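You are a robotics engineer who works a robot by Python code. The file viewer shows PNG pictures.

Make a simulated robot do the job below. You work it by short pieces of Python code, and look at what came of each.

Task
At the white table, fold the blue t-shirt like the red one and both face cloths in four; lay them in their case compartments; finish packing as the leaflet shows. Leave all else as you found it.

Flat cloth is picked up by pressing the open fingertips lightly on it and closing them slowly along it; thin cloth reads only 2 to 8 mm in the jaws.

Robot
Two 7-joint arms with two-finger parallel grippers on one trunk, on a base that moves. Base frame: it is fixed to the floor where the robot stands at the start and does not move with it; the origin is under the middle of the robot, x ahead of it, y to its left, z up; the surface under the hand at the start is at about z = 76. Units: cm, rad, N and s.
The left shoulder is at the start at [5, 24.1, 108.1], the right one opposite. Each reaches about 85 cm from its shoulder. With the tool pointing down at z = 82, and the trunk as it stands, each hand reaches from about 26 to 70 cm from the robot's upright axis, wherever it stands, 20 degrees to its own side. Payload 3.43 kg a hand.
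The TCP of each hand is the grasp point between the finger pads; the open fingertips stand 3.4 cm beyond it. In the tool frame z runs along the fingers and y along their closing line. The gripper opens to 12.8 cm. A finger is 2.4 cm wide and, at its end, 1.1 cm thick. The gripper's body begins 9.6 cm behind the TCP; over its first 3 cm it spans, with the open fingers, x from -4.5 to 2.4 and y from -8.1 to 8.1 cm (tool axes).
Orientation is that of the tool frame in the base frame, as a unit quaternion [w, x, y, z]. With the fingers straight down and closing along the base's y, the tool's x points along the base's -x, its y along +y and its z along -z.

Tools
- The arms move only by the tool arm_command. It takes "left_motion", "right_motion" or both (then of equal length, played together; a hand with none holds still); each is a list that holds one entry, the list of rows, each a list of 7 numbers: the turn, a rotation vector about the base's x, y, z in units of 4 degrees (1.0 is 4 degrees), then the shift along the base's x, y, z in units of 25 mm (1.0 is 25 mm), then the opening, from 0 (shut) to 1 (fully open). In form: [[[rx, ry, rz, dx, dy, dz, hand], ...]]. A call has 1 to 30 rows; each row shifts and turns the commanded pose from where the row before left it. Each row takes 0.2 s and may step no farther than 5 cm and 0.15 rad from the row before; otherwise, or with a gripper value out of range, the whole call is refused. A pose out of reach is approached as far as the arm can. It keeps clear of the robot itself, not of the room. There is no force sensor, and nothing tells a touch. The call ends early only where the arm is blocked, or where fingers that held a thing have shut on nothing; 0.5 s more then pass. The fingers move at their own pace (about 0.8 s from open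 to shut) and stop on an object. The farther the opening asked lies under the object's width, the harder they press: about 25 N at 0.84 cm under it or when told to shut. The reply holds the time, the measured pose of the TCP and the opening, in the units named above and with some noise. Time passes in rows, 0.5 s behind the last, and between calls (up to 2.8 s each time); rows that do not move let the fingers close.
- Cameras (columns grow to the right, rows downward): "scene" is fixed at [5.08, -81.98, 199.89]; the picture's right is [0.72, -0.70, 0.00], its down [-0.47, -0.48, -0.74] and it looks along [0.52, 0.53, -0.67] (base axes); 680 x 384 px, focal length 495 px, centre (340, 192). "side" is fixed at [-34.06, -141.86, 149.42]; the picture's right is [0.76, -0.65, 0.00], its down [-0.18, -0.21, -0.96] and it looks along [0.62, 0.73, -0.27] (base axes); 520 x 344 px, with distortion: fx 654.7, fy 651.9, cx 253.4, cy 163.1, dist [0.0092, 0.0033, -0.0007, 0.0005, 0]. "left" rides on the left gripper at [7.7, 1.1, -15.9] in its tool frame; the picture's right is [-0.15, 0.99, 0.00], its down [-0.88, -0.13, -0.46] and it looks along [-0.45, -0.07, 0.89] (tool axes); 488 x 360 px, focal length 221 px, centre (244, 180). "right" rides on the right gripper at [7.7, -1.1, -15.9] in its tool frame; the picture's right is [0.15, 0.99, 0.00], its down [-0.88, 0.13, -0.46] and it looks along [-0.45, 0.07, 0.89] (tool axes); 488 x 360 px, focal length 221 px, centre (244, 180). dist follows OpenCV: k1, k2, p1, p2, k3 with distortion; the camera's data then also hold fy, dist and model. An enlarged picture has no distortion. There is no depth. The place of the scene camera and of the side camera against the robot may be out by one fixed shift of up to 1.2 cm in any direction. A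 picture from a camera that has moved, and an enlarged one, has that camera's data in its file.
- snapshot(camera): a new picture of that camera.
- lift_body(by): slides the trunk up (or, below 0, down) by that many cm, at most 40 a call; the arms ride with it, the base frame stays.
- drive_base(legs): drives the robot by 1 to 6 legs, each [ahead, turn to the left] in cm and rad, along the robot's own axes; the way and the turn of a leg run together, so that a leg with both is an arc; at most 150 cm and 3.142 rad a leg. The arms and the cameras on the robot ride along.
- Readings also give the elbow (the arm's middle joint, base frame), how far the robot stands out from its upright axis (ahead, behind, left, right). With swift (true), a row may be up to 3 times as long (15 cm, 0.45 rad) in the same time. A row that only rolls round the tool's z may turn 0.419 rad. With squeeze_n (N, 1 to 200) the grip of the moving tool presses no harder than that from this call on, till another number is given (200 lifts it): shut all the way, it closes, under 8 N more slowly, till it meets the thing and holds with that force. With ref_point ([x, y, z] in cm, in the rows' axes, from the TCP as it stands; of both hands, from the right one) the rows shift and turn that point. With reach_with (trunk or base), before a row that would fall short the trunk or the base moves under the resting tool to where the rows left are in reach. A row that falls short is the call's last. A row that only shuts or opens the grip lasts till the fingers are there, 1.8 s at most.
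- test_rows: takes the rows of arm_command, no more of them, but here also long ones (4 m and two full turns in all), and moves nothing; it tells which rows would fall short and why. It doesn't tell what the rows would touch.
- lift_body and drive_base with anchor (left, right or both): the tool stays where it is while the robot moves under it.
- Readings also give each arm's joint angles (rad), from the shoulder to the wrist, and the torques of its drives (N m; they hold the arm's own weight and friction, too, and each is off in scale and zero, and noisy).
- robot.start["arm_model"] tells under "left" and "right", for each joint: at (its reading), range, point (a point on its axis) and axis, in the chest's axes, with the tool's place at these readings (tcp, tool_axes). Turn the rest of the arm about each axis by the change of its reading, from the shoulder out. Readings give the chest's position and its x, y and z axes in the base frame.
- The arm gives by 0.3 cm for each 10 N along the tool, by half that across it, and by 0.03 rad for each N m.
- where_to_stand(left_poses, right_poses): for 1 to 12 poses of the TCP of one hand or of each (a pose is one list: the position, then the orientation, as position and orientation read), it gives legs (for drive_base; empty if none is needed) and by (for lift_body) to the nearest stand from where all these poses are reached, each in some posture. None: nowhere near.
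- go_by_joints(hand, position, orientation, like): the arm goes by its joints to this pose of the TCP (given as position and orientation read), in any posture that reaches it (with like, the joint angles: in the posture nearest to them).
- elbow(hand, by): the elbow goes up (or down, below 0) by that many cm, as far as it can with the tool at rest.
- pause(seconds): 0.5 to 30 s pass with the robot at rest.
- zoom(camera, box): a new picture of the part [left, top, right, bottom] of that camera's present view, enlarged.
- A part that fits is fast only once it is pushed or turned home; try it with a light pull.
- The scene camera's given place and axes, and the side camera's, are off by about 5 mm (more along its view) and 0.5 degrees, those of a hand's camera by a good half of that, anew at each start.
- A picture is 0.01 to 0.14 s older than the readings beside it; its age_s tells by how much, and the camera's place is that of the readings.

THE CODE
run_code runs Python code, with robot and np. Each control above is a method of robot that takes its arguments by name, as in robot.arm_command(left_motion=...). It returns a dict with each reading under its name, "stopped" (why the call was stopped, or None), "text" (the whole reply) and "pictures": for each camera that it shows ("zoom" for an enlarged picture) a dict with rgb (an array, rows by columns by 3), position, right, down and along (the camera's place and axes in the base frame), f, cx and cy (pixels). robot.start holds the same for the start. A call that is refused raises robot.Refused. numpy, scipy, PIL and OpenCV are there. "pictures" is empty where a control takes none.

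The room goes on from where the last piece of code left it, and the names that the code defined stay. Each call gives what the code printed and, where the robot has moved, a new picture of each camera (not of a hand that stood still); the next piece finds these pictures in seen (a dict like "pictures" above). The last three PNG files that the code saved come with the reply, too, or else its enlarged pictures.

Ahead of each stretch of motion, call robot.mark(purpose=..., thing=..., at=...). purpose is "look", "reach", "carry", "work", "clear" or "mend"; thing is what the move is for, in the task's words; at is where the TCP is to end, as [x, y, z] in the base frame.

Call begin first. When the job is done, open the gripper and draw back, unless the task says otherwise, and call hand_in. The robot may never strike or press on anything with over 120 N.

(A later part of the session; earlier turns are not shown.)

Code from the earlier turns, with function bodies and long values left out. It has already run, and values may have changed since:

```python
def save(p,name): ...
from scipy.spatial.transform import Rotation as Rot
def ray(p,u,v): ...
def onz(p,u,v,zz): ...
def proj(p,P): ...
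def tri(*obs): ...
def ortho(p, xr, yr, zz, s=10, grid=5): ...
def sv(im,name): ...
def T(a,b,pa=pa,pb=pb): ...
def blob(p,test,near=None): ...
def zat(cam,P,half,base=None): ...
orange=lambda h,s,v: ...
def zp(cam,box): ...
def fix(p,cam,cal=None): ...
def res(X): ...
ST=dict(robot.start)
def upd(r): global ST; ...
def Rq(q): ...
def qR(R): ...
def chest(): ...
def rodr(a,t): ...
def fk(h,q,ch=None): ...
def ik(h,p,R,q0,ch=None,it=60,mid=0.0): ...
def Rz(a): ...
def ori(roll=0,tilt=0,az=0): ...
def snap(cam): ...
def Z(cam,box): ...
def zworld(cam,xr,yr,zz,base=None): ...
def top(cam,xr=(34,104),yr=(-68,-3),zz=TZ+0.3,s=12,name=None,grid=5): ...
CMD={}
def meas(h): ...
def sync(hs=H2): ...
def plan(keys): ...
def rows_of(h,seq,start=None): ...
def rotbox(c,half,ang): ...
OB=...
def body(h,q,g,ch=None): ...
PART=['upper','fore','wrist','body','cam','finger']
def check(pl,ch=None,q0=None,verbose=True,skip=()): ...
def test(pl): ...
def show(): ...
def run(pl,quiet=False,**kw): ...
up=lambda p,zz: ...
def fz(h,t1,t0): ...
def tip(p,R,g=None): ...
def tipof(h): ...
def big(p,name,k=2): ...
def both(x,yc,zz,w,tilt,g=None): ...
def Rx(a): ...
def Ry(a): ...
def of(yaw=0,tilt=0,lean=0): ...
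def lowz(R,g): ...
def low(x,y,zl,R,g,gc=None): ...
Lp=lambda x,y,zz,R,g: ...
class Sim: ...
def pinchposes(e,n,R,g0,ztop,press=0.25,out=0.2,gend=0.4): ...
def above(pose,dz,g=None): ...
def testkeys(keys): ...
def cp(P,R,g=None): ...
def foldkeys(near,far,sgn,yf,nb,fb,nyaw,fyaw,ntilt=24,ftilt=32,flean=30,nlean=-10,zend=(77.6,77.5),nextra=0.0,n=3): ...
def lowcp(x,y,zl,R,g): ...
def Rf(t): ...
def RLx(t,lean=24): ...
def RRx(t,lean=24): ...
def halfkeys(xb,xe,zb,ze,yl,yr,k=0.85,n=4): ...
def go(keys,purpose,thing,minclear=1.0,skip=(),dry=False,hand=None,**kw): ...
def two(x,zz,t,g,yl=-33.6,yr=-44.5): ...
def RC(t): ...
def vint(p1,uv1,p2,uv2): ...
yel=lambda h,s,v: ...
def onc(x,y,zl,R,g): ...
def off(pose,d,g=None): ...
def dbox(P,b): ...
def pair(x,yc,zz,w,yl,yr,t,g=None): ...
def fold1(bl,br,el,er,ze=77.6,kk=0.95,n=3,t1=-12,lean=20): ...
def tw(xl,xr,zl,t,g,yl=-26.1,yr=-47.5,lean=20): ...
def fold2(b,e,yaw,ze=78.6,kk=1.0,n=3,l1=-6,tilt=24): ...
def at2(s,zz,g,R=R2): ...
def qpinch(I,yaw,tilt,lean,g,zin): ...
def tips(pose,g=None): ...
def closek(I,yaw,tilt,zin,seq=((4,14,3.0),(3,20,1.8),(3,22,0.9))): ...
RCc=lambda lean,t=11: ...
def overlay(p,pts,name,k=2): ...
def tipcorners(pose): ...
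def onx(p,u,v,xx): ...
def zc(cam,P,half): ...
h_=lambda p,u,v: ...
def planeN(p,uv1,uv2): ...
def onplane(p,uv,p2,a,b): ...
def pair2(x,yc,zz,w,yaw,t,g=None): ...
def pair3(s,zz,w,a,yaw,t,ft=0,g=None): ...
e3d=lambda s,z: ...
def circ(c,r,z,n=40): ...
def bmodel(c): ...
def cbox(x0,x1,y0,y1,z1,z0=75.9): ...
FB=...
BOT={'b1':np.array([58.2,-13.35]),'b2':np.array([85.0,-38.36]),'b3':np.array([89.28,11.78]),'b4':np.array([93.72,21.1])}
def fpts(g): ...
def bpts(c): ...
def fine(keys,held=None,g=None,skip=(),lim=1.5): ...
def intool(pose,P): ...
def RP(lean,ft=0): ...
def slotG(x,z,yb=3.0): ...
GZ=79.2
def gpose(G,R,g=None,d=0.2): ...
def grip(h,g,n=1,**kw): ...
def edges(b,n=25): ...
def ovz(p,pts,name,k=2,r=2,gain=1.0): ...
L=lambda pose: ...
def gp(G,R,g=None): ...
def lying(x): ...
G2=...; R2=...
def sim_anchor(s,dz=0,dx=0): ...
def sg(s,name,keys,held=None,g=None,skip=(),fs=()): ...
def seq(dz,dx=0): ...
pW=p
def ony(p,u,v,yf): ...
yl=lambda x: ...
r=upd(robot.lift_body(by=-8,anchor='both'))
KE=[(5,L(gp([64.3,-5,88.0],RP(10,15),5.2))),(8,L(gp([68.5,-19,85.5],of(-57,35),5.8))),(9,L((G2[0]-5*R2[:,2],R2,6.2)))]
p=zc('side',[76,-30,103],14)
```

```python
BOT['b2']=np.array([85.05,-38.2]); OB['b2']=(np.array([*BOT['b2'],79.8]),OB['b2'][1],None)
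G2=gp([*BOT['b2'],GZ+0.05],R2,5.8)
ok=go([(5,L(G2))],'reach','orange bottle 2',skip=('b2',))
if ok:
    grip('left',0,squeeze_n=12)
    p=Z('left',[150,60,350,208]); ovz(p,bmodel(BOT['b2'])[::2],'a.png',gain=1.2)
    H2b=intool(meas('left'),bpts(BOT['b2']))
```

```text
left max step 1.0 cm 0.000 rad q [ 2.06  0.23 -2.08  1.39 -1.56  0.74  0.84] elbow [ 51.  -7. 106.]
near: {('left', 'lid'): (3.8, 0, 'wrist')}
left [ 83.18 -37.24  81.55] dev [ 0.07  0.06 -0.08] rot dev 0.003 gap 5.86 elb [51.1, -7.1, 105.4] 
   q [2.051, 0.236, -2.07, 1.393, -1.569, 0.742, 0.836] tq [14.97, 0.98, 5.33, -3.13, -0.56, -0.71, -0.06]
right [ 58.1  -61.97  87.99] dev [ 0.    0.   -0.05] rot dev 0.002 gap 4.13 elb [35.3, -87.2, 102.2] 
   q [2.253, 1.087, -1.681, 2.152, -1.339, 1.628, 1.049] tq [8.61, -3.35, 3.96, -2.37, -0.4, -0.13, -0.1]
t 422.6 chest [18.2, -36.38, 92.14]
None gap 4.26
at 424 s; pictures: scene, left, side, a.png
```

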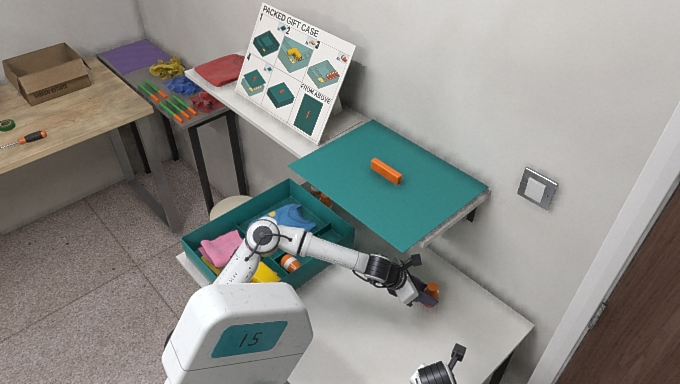

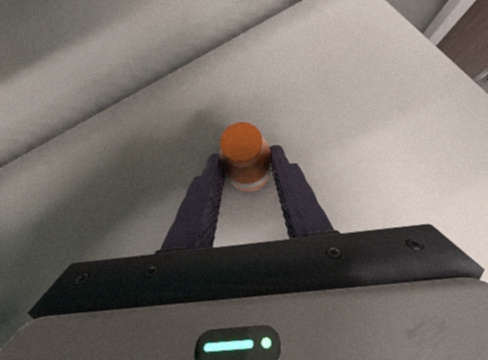

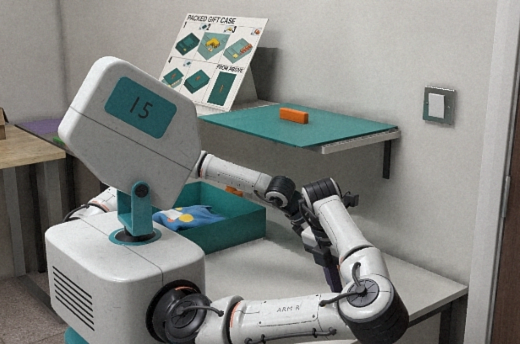

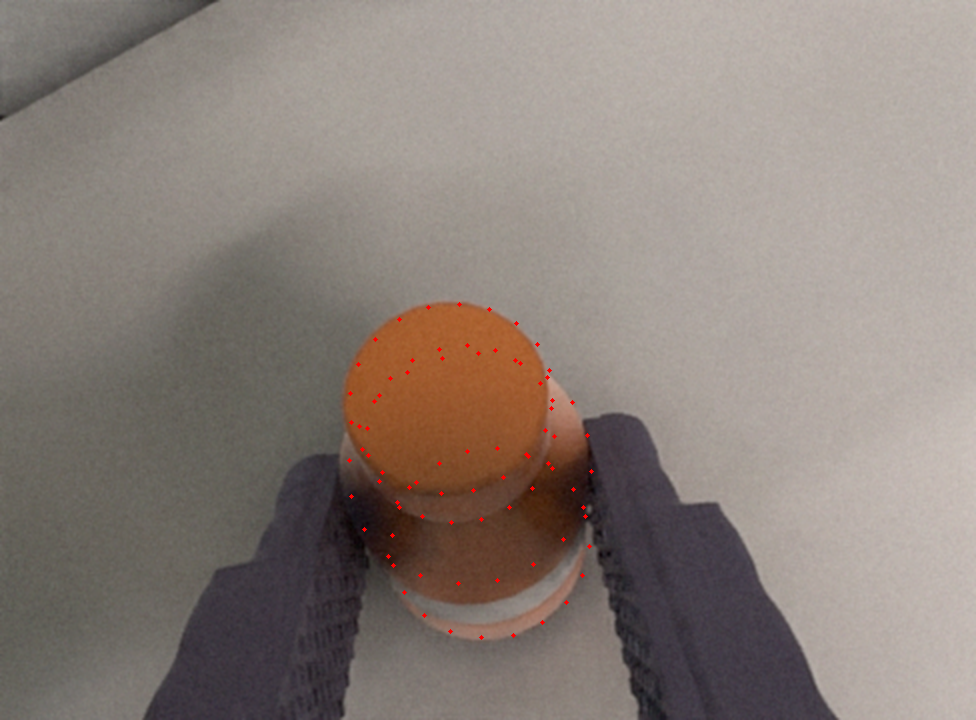

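```python
def prof(keys,held=None,g=None,skip=()):
    pl=plan(keys)['left']; q=np.array(ST['left_joint angles']); prev=CMD['left']
    obs={**FB,**{k:OB[k] for k in OB if k in('table','b1','b2','b3','b4')}}
    for i,(p,R,gg) in enumerate(pl):
        q,e=ik('left',p,R,q); B=body('left',q,g or gg)
        d=np.minimum(dbox(B[:,:3],OB['shelf']),dbox(B[:,:3],OB['lid']))-B[:,3]; j=d.argmin()
        o=[]
        for P in(fpts(g or gg),held):
            if P is None: continue
            W=p+P@R.T; o.append(min((round(float(dbox(W,b).min()),2),k) for k,b in obs.items() if k not in skip))
        G=p+3.2*R[:,2]
        print(i,G.round(1),'top %.1f %s'%(d[j],PART[int(B[j,4])]),o,'step %.1f %.3f'%(np.linalg.norm(p-prev[0]),np.linalg.norm(Rot.from_matrix(R@prev[1].T).as_rotvec())),'q2,4,6',q[[1,3,5]].round(2),'e%.1f'%e); prev=(p,R)
KG=[(3,L(gp([83.5,-36.5,81.3],of(-30,45),0))),(8,L(gp([78.5,-23,84],RP(14,47)))),(6,L(gp([76.5,-10,88.4],RP(46,38)))),(4,L(gp([77.6,-1.5,87.8],RP(52,28)))),(5,L(gp(slotG(80.2,82.8),RP(44,11))))]
prof(KG,H2b,4.3,skip=('b2',))
```

```text
0 [ 84.6 -37.8  80. ] top 6.0 fore [(3.15, 'table'), (0.81, 'table')] step 1.0 0.034 q2,4,6 [0.27 1.44 0.72] e0.0
1 [ 84.1 -37.2  80.7] top 5.7 wrist [(3.84, 'table'), (1.49, 'table')] step 1.1 0.034 q2,4,6 [0.32 1.48 0.7 ] e0.0
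2 [ 83.5 -36.5  81.3] top 5.4 cam [(4.41, 'table'), (2.03, 'table')] step 1.1 0.034 q2,4,6 [0.36 1.53 0.68] e0.0
3 [ 82.8 -35.3  81.6] top 4.4 wrist [(4.3, 'table'), (2.19, 'table')] step 1.2 0.166 q2,4,6 [0.34 1.53 0.77] e0.0
4 [ 82.1 -33.9  81.9] top 3.7 wrist [(4.21, 'table'), (2.28, 'table')] step 1.4 0.166 q2,4,6 [0.33 1.55 0.84] e0.0
5 [ 81.3 -32.3  82.1] top 3.4 wrist [(4.18, 'table'), (2.43, 'table')] step 1.6 0.166 q2,4,6 [0.31 1.58 0.91] e0.0
6 [ 80.6 -30.5  82.4] top 3.7 wrist [(4.22, 'table'), (2.69, 'table')] step 1.7 0.166 q2,4,6 [0.3  1.61 0.97] e0.0
7 [ 79.9 -28.7  82.7] top 4.3 wrist [(4.38, 'table'), (3.07, 'table')] step 1.8 0.166 q2,4,6 [0.3  1.66 1.02] e0.0
8 [ 79.3 -26.8  83. ] top 5.3 wrist [(4.68, 'table'), (3.6, 'table')] step 1.8 0.166 q2,4,6 [0.29 1.71 1.06] e0.0
9 [ 78.8 -24.9  83.5] top 6.4 wrist [(5.09, 'table'), (4.21, 'table')] step 1.8 0.166 q2,4,6 [0.28 1.76 1.1 ] e0.0
10 [ 78.5 -23.   84. ] top 7.6 wrist [(5.39, 'table'), (4.98, 'table')] step 1.8 0.166 q2,4,6 [0.27 1.82 1.12] e0.0
11 [ 78.1 -21.   84.6] top 6.8 wrist [(5.98, 'table'), (5.69, 'table')] step 1.9 0.097 q2,4,6 [0.25 1.78 1.2 ] e0.0
12 [ 77.7 -18.9  85.5] top 6.0 wrist [(6.82, 'table'), (6.68, 'table')] step 2.0 0.097 q2,4,6 [0.22 1.75 1.27] e0.0
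13 [ 77.4 -16.7  86.4] top 5.0 wrist [(7.76, 'table'), (5.74, 'wR')] step 2.1 0.097 q2,4,6 [0.2  1.71 1.34] e0.0
14 [ 77.  -14.5  87.3] top 4.2 wrist [(5.92, 'wR'), (3.86, 'wR')] step 2.2 0.097 q2,4,6 [0.18 1.67 1.41] e0.0
15 [ 76.7 -12.2  88. ] top 3.6 wrist [(4.09, 'wR'), (2.04, 'wR')] step 2.1 0.097 q2,4,6 [0.16 1.63 1.47] e0.0
16 [ 76.5 -10.   88.4] top 3.5 wrist [(2.75, 'wR'), (1.45, 'wR')] step 2.0 0.097 q2,4,6 [0.14 1.58 1.52] e0.0
17 [76.5 -7.6 88.3] top 3.1 wrist [(1.22, 'wR'), (1.47, 'wR')] step 2.3 0.051 q2,4,6 [0.17 1.57 1.53] e0.0
18 [76.8 -5.  88.2] top 2.9 wrist [(1.65, 'wR'), (1.46, 'wR')] step 2.6 0.051 q2,4,6 [0.2  1.55 1.53] e0.0
19 [77.2 -2.7 88. ] top 2.9 fore [(2.64, 'wR'), (1.66, 'wR')] step 2.3 0.051 q2,4,6 [0.22 1.52 1.53] e0.0
20 [77.6 -1.5 87.8] top 2.8 fore [(3.17, 'wR'), (1.84, 'wR')] step 1.3 0.051 q2,4,6 [0.22 1.46 1.54] e0.0
21 [78.  -1.2 87.3] top 2.1 fore [(3.24, 'wR'), (1.8, 'wR')] step 0.8 0.066 q2,4,6 [0.23 1.41 1.54] e0.0
22 [78.5 -0.9 86.4] top 1.7 wrist [(2.94, 'wF'), (1.78, 'wR')] step 1.0 0.066 q2,4,6 [0.24 1.35 1.54] e0.0
23 [79.  -0.8 85.4] top 1.4 wrist [(1.83, 'wF'), (1.91, 'wR')] step 1.2 0.066 q2,4,6 [0.24 1.28 1.54] e0.0
24 [79.6 -0.7 84.2] top 1.7 wrist [(1.13, 'wF'), (1.97, 'wR')] step 1.3 0.066 q2,4,6 [0.23 1.2  1.55] e0.0
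25 [80.2 -0.7 82.8] top 2.2 fore [(0.38, 'wF'), (1.61, 'long')] step 1.5 0.066 q2,4,6 [0.22 1.11 1.55] e0.0
at 424 s; pictures: none, as the robot has not moved
```

```python
KG=[(3,L(gp([83.5,-36.5,81.3],of(-30,45),0))),(10,L(gp([78.5,-23,84],RP(14,47)))),(6,L(gp([76.5,-10,88.5],RP(46,38)))),(4,L(gp([77.6,-1.5,87.6],RP(53,28)))),(6,L(gp(slotG(80.25,82.8),RP(44,11))))]
ok=go(KG,'carry','orange bottle 2',skip=('b2',))
OB.pop('b2',None)
p=Z('left',[150,90,350,238]); pm=meas('left'); pts=sum([edges(FB[k],40) for k in('long','d1','d2','d3','wR','wF')],[])
ovz(p,pts+list((pm[0]+H2b@pm[1].T)[-48:]),'a.png',gain=1.8)
p=zc('side',[76,-15,103],12); big(p,'b.png',2)
p=zc('scene',[78,-1,82],9); big(p,'c.png',2)
```

```text
left max step 2.6 cm 0.133 rad q [ 2.17  0.23 -2.48  1.11 -1.44  1.56 -0.93] elbow [ 50.  -7. 108.]
near: {('left', 'lid'): (2.1, 25, 'fore'), ('left', 'caseR'): (2.0, 28, 'finger'), ('left', 'shelf'): (1.7, 26, 'wrist'), ('left', 'caseF'): (2.8, 28, 'finger')}
left [79.85 -2.82 85.1 ] dev [0.1  0.1  0.04] rot dev 0.003 gap 4.24 elb [50.1, -4.7, 106.2] 
   q [2.101, 0.305, -2.288, 1.107, -1.606, 1.665, -0.925] tq [15.35, -1.91, 3.7, -3.9, -0.93, 0.18, -0.13]
right [ 58.11 -61.97  87.99] dev [ 0.01  0.   -0.05] rot dev 0.000 gap 4.13 elb [35.3, -87.2, 102.2] 
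   q [2.253, 1.086, -1.679, 2.152, -1.337, 1.628, 1.047] tq [8.68, -3.24, 3.67, -2.7, -0.38, -0.1, -0.12]
t 431.2 chest [18.2, -36.38, 92.11]
at 431 s; pictures: scene, left, side, a.png, b.png, c.png
```

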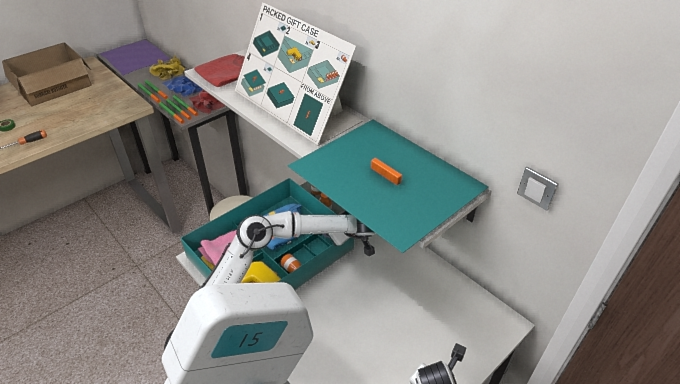

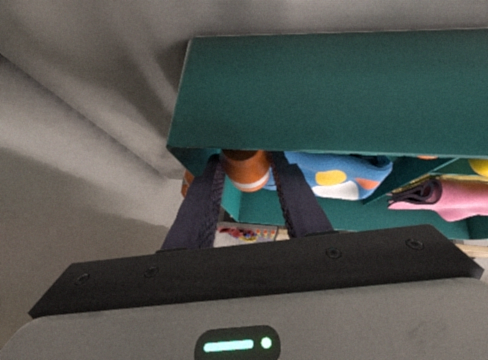

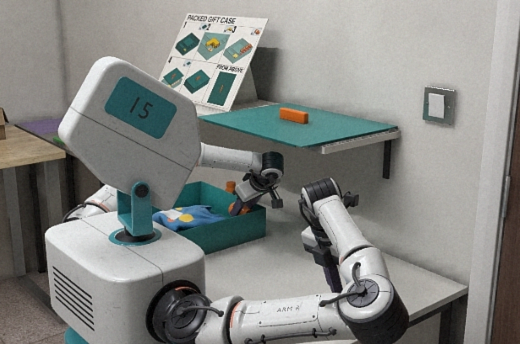

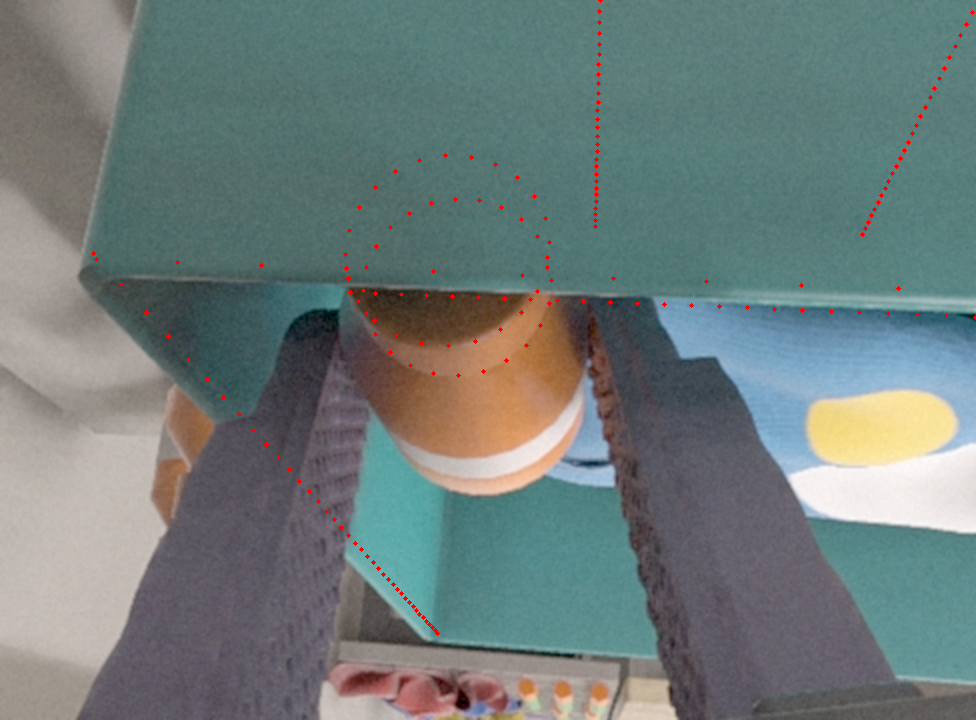

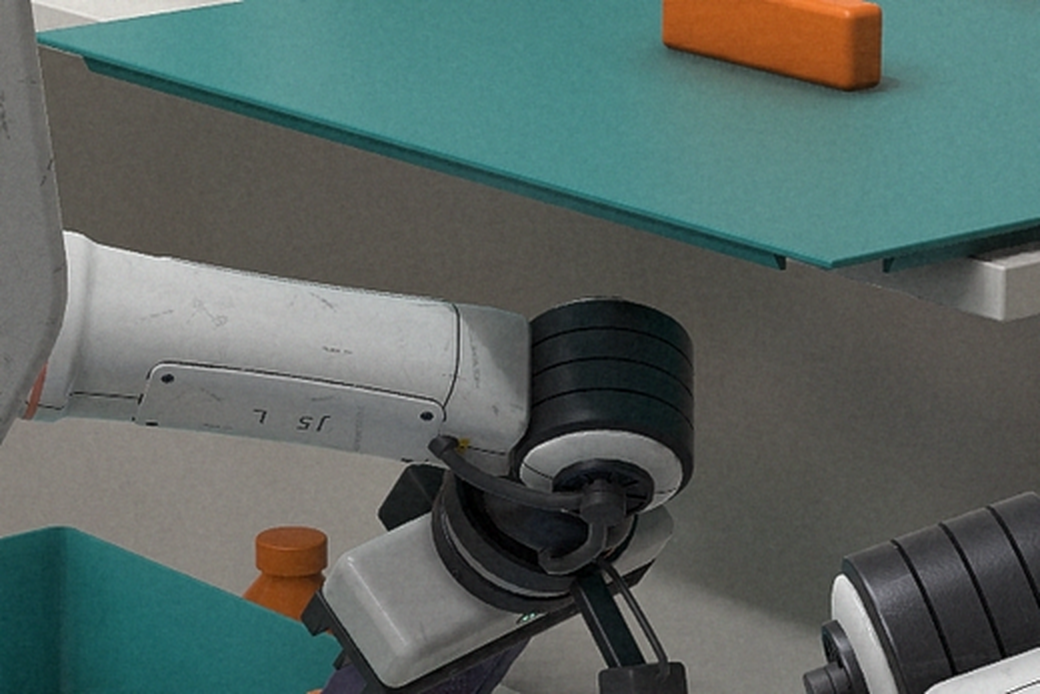

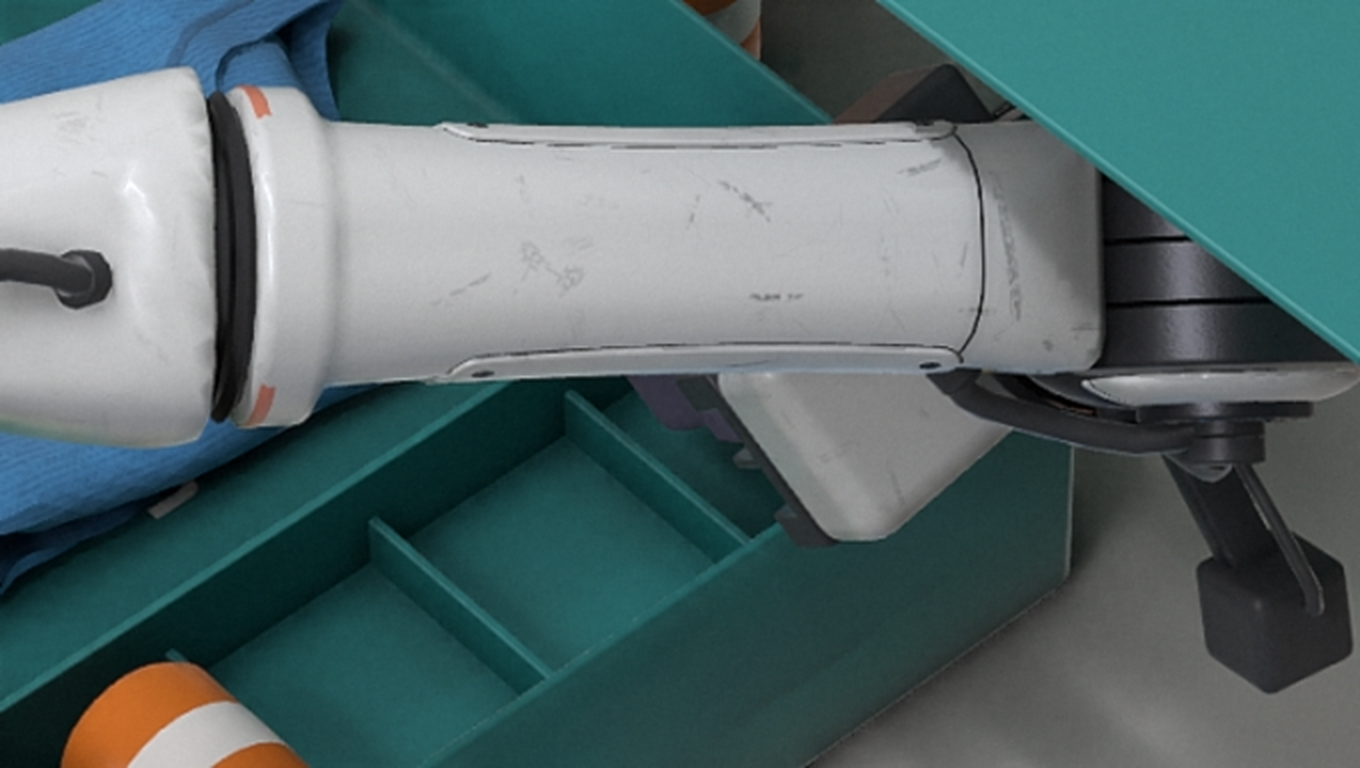

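```python
for k in('wR','wF','wN','wL'): FB[k]=(FB[k][0]+np.array([0.08 if k=='wF' else 0,0,0.12]),FB[k][1]+np.array([0,0,0.12]),FB[k][2])
D2=gp(slotG(80.47,79.1),RP(36,8))
KH=[(5,L(D2))]
prof(KH,H2b,4.3)
fine(KH,H2b,4.3)
with Sim() as s:
    s.go(KH); CMD['left']=(D2[0],D2[1],4.9)
    KR2=[(1,L(off(D2,[-0.1,0,0],4.9))),(2,L(off(D2,[-0.25,0,0],4.9))),(1,L((None,None,None))),(3,L(gp(slotG(79.9,82.3),RP(41,13),4.9)))]
    prof(KR2)
```

```text
0 [80.3 -0.7 82.1] top 2.5 wrist [(0.36, 'wF'), (1.28, 'long')] step 0.7 0.030 q2,4,6 [0.32 1.11 1.66] e0.0
1 [80.3 -0.7 81.3] top 2.7 wrist [(0.3, 'wF'), (1.21, 'long')] step 0.7 0.030 q2,4,6 [0.33 1.1  1.64] e0.0
2 [80.4 -0.7 80.6] top 2.9 wrist [(0.25, 'wF'), (0.92, 'd3')] step 0.7 0.030 q2,4,6 [0.34 1.09 1.63] e0.0
3 [80.4 -0.7 79.8] top 3.2 wrist [(0.2, 'wF'), (0.42, 'd3')] step 0.7 0.030 q2,4,6 [0.35 1.09 1.62] e0.0
4 [80.5 -0.7 79.1] top 3.4 wrist [(0.15, 'd3'), (0.07, 'floor')] step 0.7 0.030 q2,4,6 [0.36 1.08 1.61] e0.0
  fine: {('hand', 'wR'): (0.32, 4), ('hand', 'wF'): (0.15, 4), ('held', 'long'): (0.84, 4), ('held', 'd3'): (0.08, 4), ('hand', 'd3'): (0.15, 4), ('held', 'floor'): (0.07, 4), ('held', 'table'): (0.52, 4), ('hand', 'floor'): (1.44, 4)}
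left max step 0.7 cm 0.030 rad q [ 2.05  0.36 -2.25  1.08 -1.55  1.61 -0.99] elbow [ 50.  -3. 105.]
near: {('left', 'shelf'): (2.5, 0, 'wrist'), ('left', 'lid'): (3.3, 0, 'fore'), ('left', 'caseR'): (0.8, 4, 'finger'), ('left', 'caseF'): (2.5, 4, 'finger'), ('left', 'div2'): (3.4, 4, 'finger')}
0 [80.4 -0.7 79.1] top 3.4 wrist [(-0.04, 'wF')] step 0.1 0.000 q2,4,6 [0.36 1.08 1.61] e0.0
1 [80.3 -0.7 79.1] top 3.4 wrist [(0.05, 'wF')] step 0.1 0.000 q2,4,6 [0.37 1.09 1.61] e0.0
2 [80.2 -0.7 79.1] top 3.4 wrist [(0.11, 'wF')] step 0.1 0.000 q2,4,6 [0.37 1.1  1.61] e0.0
3 [80.2 -0.7 79.1] top 3.4 wrist [(0.11, 'wF')] step 0.0 0.000 q2,4,6 [0.37 1.1  1.61] e0.0
4 [80.2 -0.7 79.6] top 3.5 wrist [(0.15, 'wF')] step 0.4 0.041 q2,4,6 [0.37 1.13 1.61] e0.0
5 [80.1 -0.7 80.7] top 3.0 wrist [(0.31, 'wF')] step 1.1 0.041 q2,4,6 [0.37 1.16 1.61] e0.0
6 [79.9 -0.7 82.3] top 2.0 wrist [(0.56, 'wF')] step 1.6 0.041 q2,4,6 [0.36 1.19 1.63] e0.0
at 431 s; pictures: none, as the robot has not moved
```

```python
ok=go(KH,'carry','orange bottle 2',minclear=-0.5)
dev=meas('left')[0]-CMD['left'][0]
if ok and np.abs(dev).max()<0.35:
    CMD['left']=(D2[0],D2[1],4.9)
    KR2=[(1,L(off(D2,[-0.03,0,0],4.9))),(2,L(off(D2,[-0.22,0,0],4.9))),(1,L((None,None,None))),(3,L(gp(slotG(79.9,82.3),RP(41,13),4.9)))]
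    ok=go(KR2,'clear','orange bottle 2',minclear=-0.5)
p=Z('left',[150,90,350,238]); ovz(p,[[0,0,0]],'a.png',gain=1.6)
p=zc('scene',[78,-1,82],9); big(p,'c.png',2)
```

```text
left max step 0.7 cm 0.030 rad q [ 2.05  0.36 -2.25  1.08 -1.55  1.61 -0.99] elbow [ 50.  -3. 105.]
near: {('left', 'shelf'): (2.5, 0, 'wrist'), ('left', 'lid'): (3.3, 0, 'fore'), ('left', 'caseR'): (0.8, 4, 'finger'), ('left', 'caseF'): (2.5, 4, 'finger'), ('left', 'div2'): (3.4, 4, 'finger')}
left [80.17 -2.48 81.71] dev [0.12 0.1  0.05] rot dev 0.003 gap 4.24 elb [50.6, -2.8, 103.9] 
   q [2.025, 0.375, -2.194, 1.068, -1.593, 1.637, -0.997] tq [15.68, -2.27, 4.15, -3.46, -0.79, 0.09, -0.14]
right [ 58.11 -61.96  87.99] dev [ 0.01  0.01 -0.05] rot dev 0.000 gap 4.13 elb [35.3, -87.2, 102.1] 
   q [2.253, 1.086, -1.679, 2.15, -1.337, 1.63, 1.047] tq [8.87, -3.68, 4.0, -2.61, -0.38, -0.13, -0.07]
t 432.6 chest [18.21, -36.37, 92.05]
left max step 1.6 cm 0.041 rad q [ 2.1   0.38 -2.22  1.19 -1.65  1.66 -0.88] elbow [ 50.  -3. 106.]
near: {('left', 'shelf'): (2.0, 6, 'wrist'), ('left', 'caseR'): (0.5, 3, 'finger'), ('left', 'caseF'): (0.1, 0, 'finger'), ('left', 'div2'): (3.4, 0, 'finger'), ('left', 'lid'): (3.2, 6, 'fore')}
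left [79.39 -2.71 84.54] dev [ 0.09  0.07 -0.11] rot dev 0.003 gap 4.94 elb [49.6, -2.6, 105.8] 
   q [2.098, 0.382, -2.213, 1.187, -1.653, 1.663, -0.878] tq [14.73, -1.31, 3.99, -3.06, -0.83, 0.06, -0.09]
right [ 58.1  -61.97  87.99] dev [ 0.    0.   -0.05] rot dev 0.000 gap 4.13 elb [35.3, -87.2, 102.1] 
   q [2.253, 1.086, -1.679, 2.15, -1.337, 1.63, 1.047] tq [8.67, -3.4, 3.96, -2.53, -0.32, -0.08, -0.13]
t 435.2 chest [18.2, -36.38, 92.05]
at 435 s; pictures: scene, left, side, a.png, c.png
```

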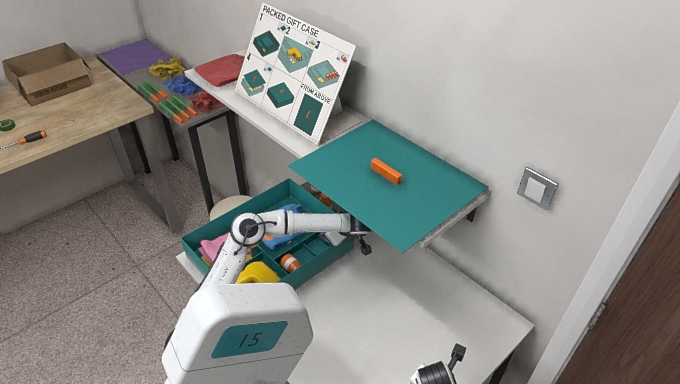

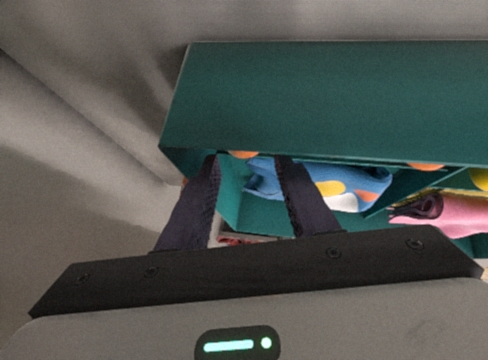

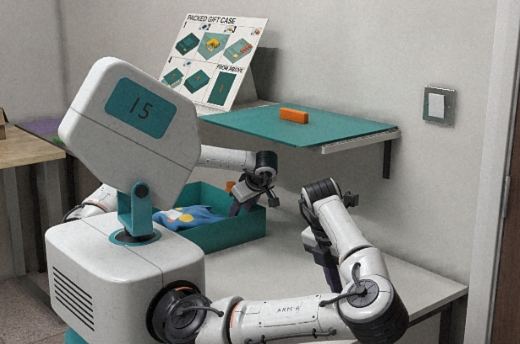

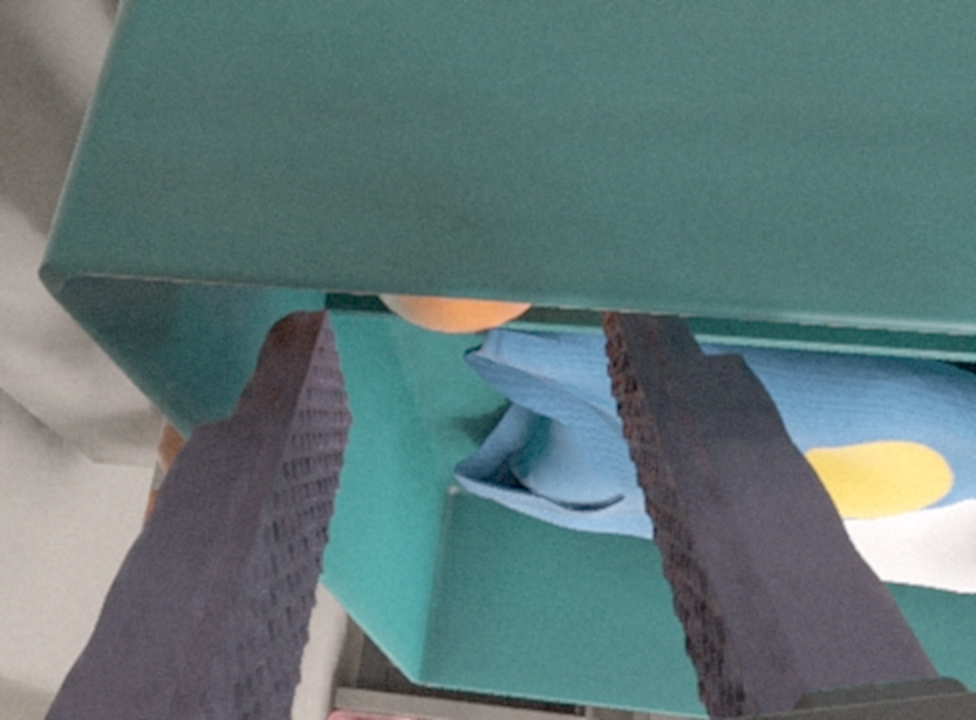

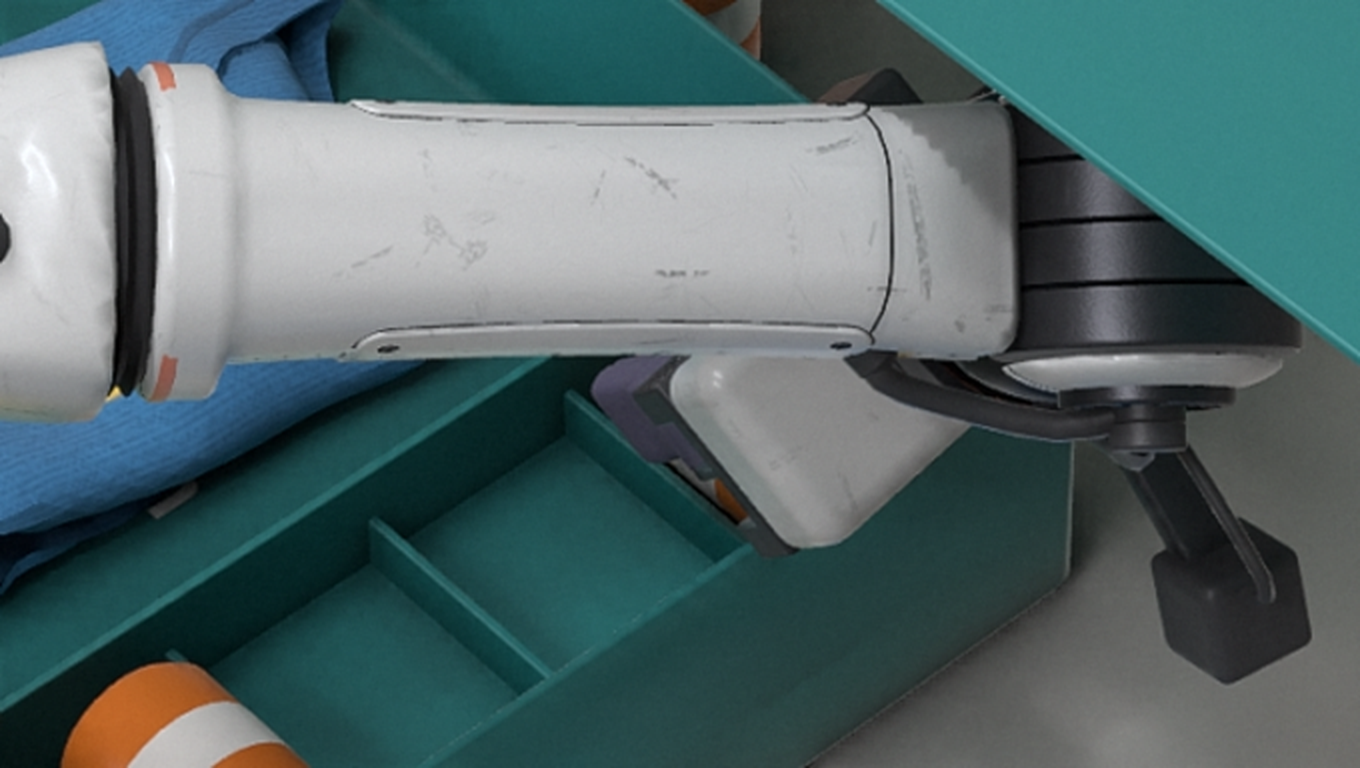

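```python
FB['s4']=lying(80.6)
KI=[(7,L(gp([79.3,3.5,85.3],RP(27,42),5.3))),(6,L(gp([81.5,8.5,87.3],RP(0,58),5.6))),(7,L(gp([86,11.4,87.3],of(-12,62),5.9))),(3,L(gp([88.8,11.8,85.2],of(-1.35,54),5.9)))]
prof(KI)
```

```text
0 [79.6 -0.3 82.7] top 1.7 wrist [(0.94, 'wF')] step 0.9 0.080 q2,4,6 [0.46 1.31 1.62] e0.0
1 [79.3  0.2 83.2] top 2.0 wrist [(1.2, 'wF')] step 0.9 0.080 q2,4,6 [0.53 1.42 1.57] e0.0
2 [79.2  0.8 83.6] top 2.4 wrist [(1.4, 'wF')] step 0.9 0.080 q2,4,6 [0.6  1.51 1.53] e0.0
3 [79.1  1.4 84. ] top 2.3 wrist [(1.57, 'wF')] step 0.9 0.080 q2,4,6 [0.67 1.6  1.48] e0.0
4 [79.1  2.1 84.5] top 2.7 wrist [(1.9, 'wF')] step 0.9 0.080 q2,4,6 [0.74 1.67 1.44] e0.0
5 [79.2  2.8 84.9] top 3.5 wrist [(2.21, 's4')] step 0.9 0.080 q2,4,6 [0.81 1.73 1.39] e0.0
6 [79.3  3.5 85.3] top 4.5 wrist [(2.19, 's4')] step 0.9 0.080 q2,4,6 [0.88 1.79 1.34] e0.0
7 [79.5  4.2 85.7] top 5.2 wrist [(2.33, 's4')] step 1.0 0.091 q2,4,6 [0.98 1.82 1.26] e0.0
8 [79.8  5.2 86.1] top 5.9 wrist [(2.69, 'shirt')] step 1.2 0.091 q2,4,6 [1.08 1.84 1.17] e0.0
9 [80.2  6.1 86.5] top 6.6 wrist [(2.7, 'shirt')] step 1.3 0.091 q2,4,6 [1.17 1.83 1.07] e0.0
10 [80.6  7.1 86.8] top 7.3 wrist [(2.81, 'shirt')] step 1.3 0.091 q2,4,6 [1.24 1.82 0.97] e0.0
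11 [81.1  7.9 87.1] top 8.1 wrist [(2.96, 'shirt')] step 1.1 0.091 q2,4,6 [1.31 1.78 0.87] e0.0
12 [81.5  8.5 87.3] top 9.4 wrist [(3.09, 'shirt')] step 0.9 0.091 q2,4,6 [1.36 1.74 0.77] e0.0
13 [81.9  9.1 87.3] top 9.2 body [(2.92, 'shirt')] step 0.8 0.212 q2,4,6 [1.36 1.69 0.75] e0.0
14 [82.4  9.7 87.3] top 8.4 cam [(2.92, 'shirt')] step 0.8 0.212 q2,4,6 [1.35 1.64 0.73] e0.0
15 [83.  10.3 87.3] top 6.9 cam [(2.53, 'wF')] step 0.9 0.212 q2,4,6 [1.34 1.58 0.7 ] e0.0
16 [83.7 10.7 87.3] top 6.1 cam [(1.97, 'wF')] step 0.9 0.212 q2,4,6 [1.33 1.53 0.68] e0.0
17 [84.4 11.1 87.3] top 5.4 cam [(1.38, 'wF')] step 0.9 0.212 q2,4,6 [1.31 1.47 0.65] e0.0
18 [85.2 11.3 87.3] top 4.4 cam [(0.81, 'wF')] step 0.8 0.212 q2,4,6 [1.3  1.43 0.61] e0.0
19 [86.  11.4 87.3] top 3.9 cam [(1.21, 'wF')] step 0.8 0.212 q2,4,6 [1.28 1.39 0.57] e0.0
20 [86.8 11.6 86.9] top 3.0 cam [(1.26, 'wF')] step 0.9 0.077 q2,4,6 [1.22 1.38 0.59] e0.0
21 [87.8 11.7 86.1] top 2.8 cam [(1.29, 'wF')] step 1.2 0.077 q2,4,6 [1.16 1.35 0.6 ] e0.0
22 [88.8 11.8 85.2] top 3.1 cam [(1.03, 'b3')] step 1.3 0.077 q2,4,6 [1.08 1.3  0.62] e0.0
at 435 s; pictures: none, as the robot has not moved
```

```python
KI=[(5,L(gp([79.2,3.2,85.3],RP(29,41),5.3))),(6,L(gp([81.5,8.0,87.6],Rz(-1.35)@Rf(57)@of(-70,-4),5.6))),(8,L(gp([86,11.4,88.0],of(-10,61),5.9))),(3,L(gp([88.6,11.8,85.8],of(-1.35,54),5.9)))]
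prof(KI)
ok=go(KI,'reach','orange bottle 3',minclear=0.8)
if ok:
    p=Z('left',[150,90,350,238]); ovz(p,bmodel(BOT['b3'])[::2]+edges(FB['wF'],60),'a.png',gain=1.4); pH3=p
    pH3f=snap('left'); ovz(pH3f,bmodel(BOT['b4'])[::3]+edges(FB['wF'],60),'b.png',gain=1.4)
```

```text
0 [79.5  0.  82.9] top 1.7 wrist [(1.01, 'wF')] step 1.2 0.106 q2,4,6 [0.48 1.35 1.6 ] e0.0
1 [79.2  0.8 83.5] top 2.5 wrist [(1.33, 'wF')] step 1.2 0.106 q2,4,6 [0.57 1.48 1.55] e0.0
2 [79.1  1.6 84.2] top 2.4 wrist [(1.61, 'wF')] step 1.1 0.106 q2,4,6 [0.66 1.6  1.49] e0.0
3 [79.1  2.4 84.7] top 3.1 wrist [(2.16, 'wF')] step 1.1 0.106 q2,4,6 [0.75 1.69 1.43] e0.0
4 [79.2  3.2 85.3] top 4.3 wrist [(2.29, 's4')] step 1.0 0.106 q2,4,6 [0.84 1.78 1.37] e0.0
5 [79.4  4.  85.7] top 4.4 wrist [(2.36, 's4')] step 1.1 0.109 q2,4,6 [0.93 1.8  1.3 ] e0.0
6 [79.7  4.9 86.2] top 4.8 wrist [(2.66, 's4')] step 1.2 0.109 q2,4,6 [1.02 1.81 1.22] e0.0
7 [80.1  5.8 86.6] top 5.3 wrist [(2.95, 'shirt')] step 1.2 0.109 q2,4,6 [1.11 1.8  1.14] e0.0
8 [80.6  6.7 87. ] top 5.9 wrist [(3.06, 'shirt')] step 1.2 0.109 q2,4,6 [1.18 1.79 1.06] e0.0
9 [81.   7.4 87.4] top 6.6 wrist [(3.22, 'shirt')] step 1.1 0.109 q2,4,6 [1.25 1.78 0.96] e0.0
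10 [81.5  8.  87.6] top 7.7 wrist [(3.32, 'shirt')] step 0.9 0.109 q2,4,6 [1.31 1.76 0.86] e0.0
11 [81.9  8.6 87.6] top 7.2 cam [(3.38, 'shirt')] step 0.8 0.145 q2,4,6 [1.31 1.71 0.84] e0.0
12 [82.3  9.2 87.7] top 6.1 cam [(3.11, 'wF')] step 0.8 0.145 q2,4,6 [1.31 1.66 0.81] e0.0
13 [82.8  9.8 87.7] top 5.2 cam [(2.77, 'wF')] step 0.8 0.145 q2,4,6 [1.31 1.62 0.78] e0.0
14 [83.3 10.3 87.7] top 4.7 cam [(2.39, 'wF')] step 0.8 0.145 q2,4,6 [1.31 1.57 0.75] e0.0
15 [83.9 10.8 87.8] top 4.6 cam [(1.95, 'wF')] step 0.8 0.145 q2,4,6 [1.3  1.52 0.72] e0.0
16 [84.6 11.1 87.9] top 3.9 cam [(1.51, 'wF')] step 0.8 0.145 q2,4,6 [1.3  1.48 0.69] e0.0
17 [85.3 11.4 87.9] top 3.3 cam [(1.41, 'wF')] step 0.7 0.145 q2,4,6 [1.29 1.44 0.66] e0.0
18 [86.  11.4 88. ] top 3.0 cam [(1.93, 'wF')] step 0.7 0.145 q2,4,6 [1.28 1.41 0.62] e0.0
19 [86.8 11.5 87.6] top 2.1 cam [(1.89, 'wF')] step 0.9 0.065 q2,4,6 [1.23 1.38 0.64] e0.0
20 [87.7 11.7 86.7] top 2.1 cam [(1.79, 'wF')] step 1.2 0.065 q2,4,6 [1.17 1.35 0.66] e0.0
21 [88.6 11.8 85.8] top 2.5 cam [(1.44, 'b3')] step 1.3 0.065 q2,4,6 [1.11 1.31 0.67] e0.0
left max step 1.3 cm 0.145 rad q [ 2.18  1.11 -2.16  1.31 -1.46  0.67  0.18] elbow [ 37.  15. 100.]
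near: {('left', 'shelf'): (1.7, 0, 'wrist'), ('left', 'lid'): (2.4, 2, 'wrist'), ('left', 'caseR'): (2.5, 0, 'finger'), ('left', 'caseF'): (1.3, 0, 'finger'), ('left', 'div2'): (2.6, 4, 'finger'), ('left', 'b3'): (1.8, 21, 'finger')}
left [86.06 11.86 87.58] dev [ 0.05 -0.   -0.1 ] rot dev 0.002 gap 5.84 elb [37.1, 14.7, 99.1] 
   q [2.122, 1.121, -2.073, 1.306, -1.501, 0.703, 0.187] tq [11.91, -5.98, 6.27, -1.1, -0.27, -1.03, -0.05]
right [ 58.1  -61.97  88.  ] dev [ 0.    0.   -0.04] rot dev 0.000 gap 4.13 elb [35.3, -87.2, 102.1] 
   q [2.253, 1.086, -1.679, 2.15, -1.337, 1.63, 1.047] tq [8.5, -3.58, 3.86, -2.68, -0.36, -0.13, -0.11]
t 440.1 chest [18.19, -36.38, 92.06]
at 440 s; pictures: scene, left, side, a.png, b.png
```

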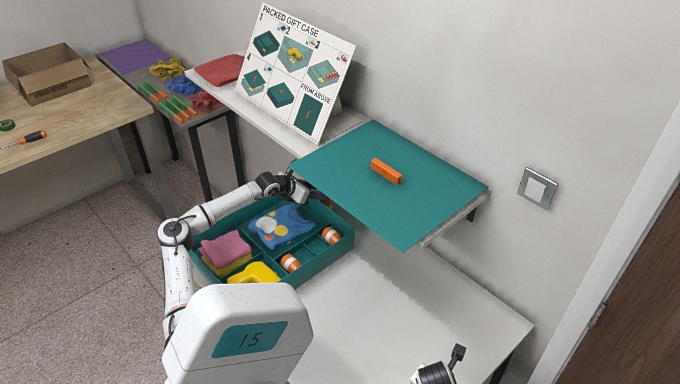

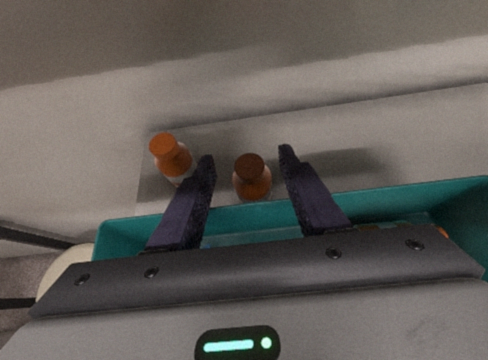

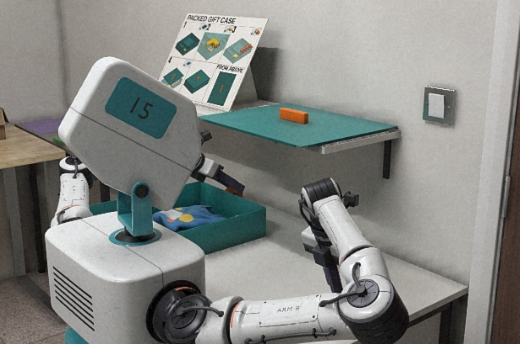

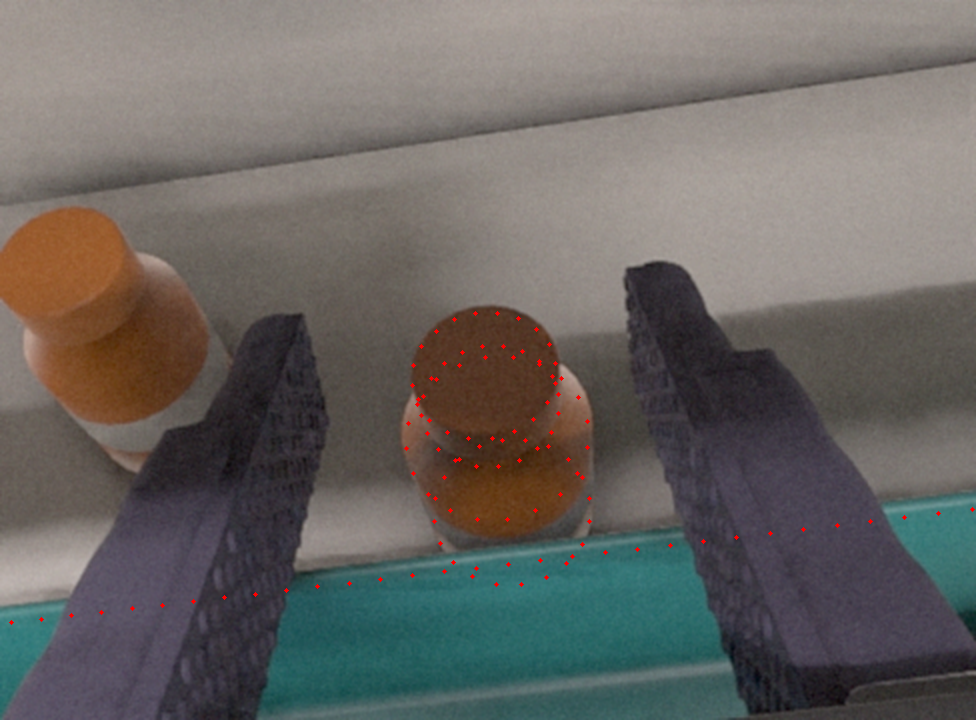

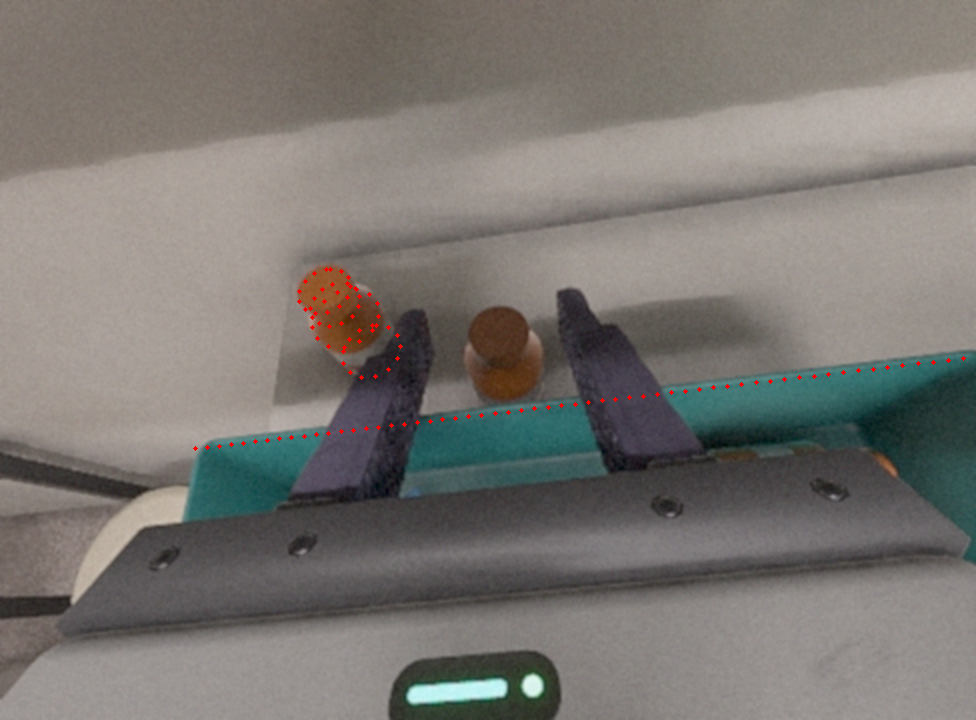

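```python
def plane(p,a,b):
    o,d1=ray(p,a[0]/2,a[1]/2); _,d2=ray(p,b[0]/2,b[1]/2); n=np.cross(d1,d2); n/=np.linalg.norm(n); return n,n@o
P1=plane(pH3,(5,606),(970,492)); P2=plane(pW,(3,437),(530,716))
for y in(0,8,12,16,24):
    A=np.array([P1[0][[0,2]],P2[0][[0,2]]]); print(y,np.linalg.solve(A,[P1[1]-P1[0][1]*y,P2[1]-P2[0][1]*y]).round(2))
p=zc('side',[76,10,103],12); pm=meas('left'); B=body('left',np.array(ST['left_joint angles']),5.8)
c,h,R=OB['shelf']; se=[c+R@np.array([-h[0],t,s*h[2]]) for t in np.linspace(-54,54,100) for s in(-1,1)]
ovz(p,se+list(B[np.isin(B[:,4],[2,4])][:,:3]),'a.png',gain=1.3)
p=zc('scene',[76,10,103],12); ovz(p,se+list(B[np.isin(B[:,4],[2,4])][:,:3]),'b.png',gain=1.3)
p=zc('side',[76,-36,108],8); ovz(p,se,'c.png',gain=1.3)
```

```text
0 [84.67 84.98]
8 [84.85 85.01]
12 [84.94 85.02]
16 [85.04 85.03]
24 [85.22 85.06]
at 440 s; pictures: a.png, b.png, c.png
```

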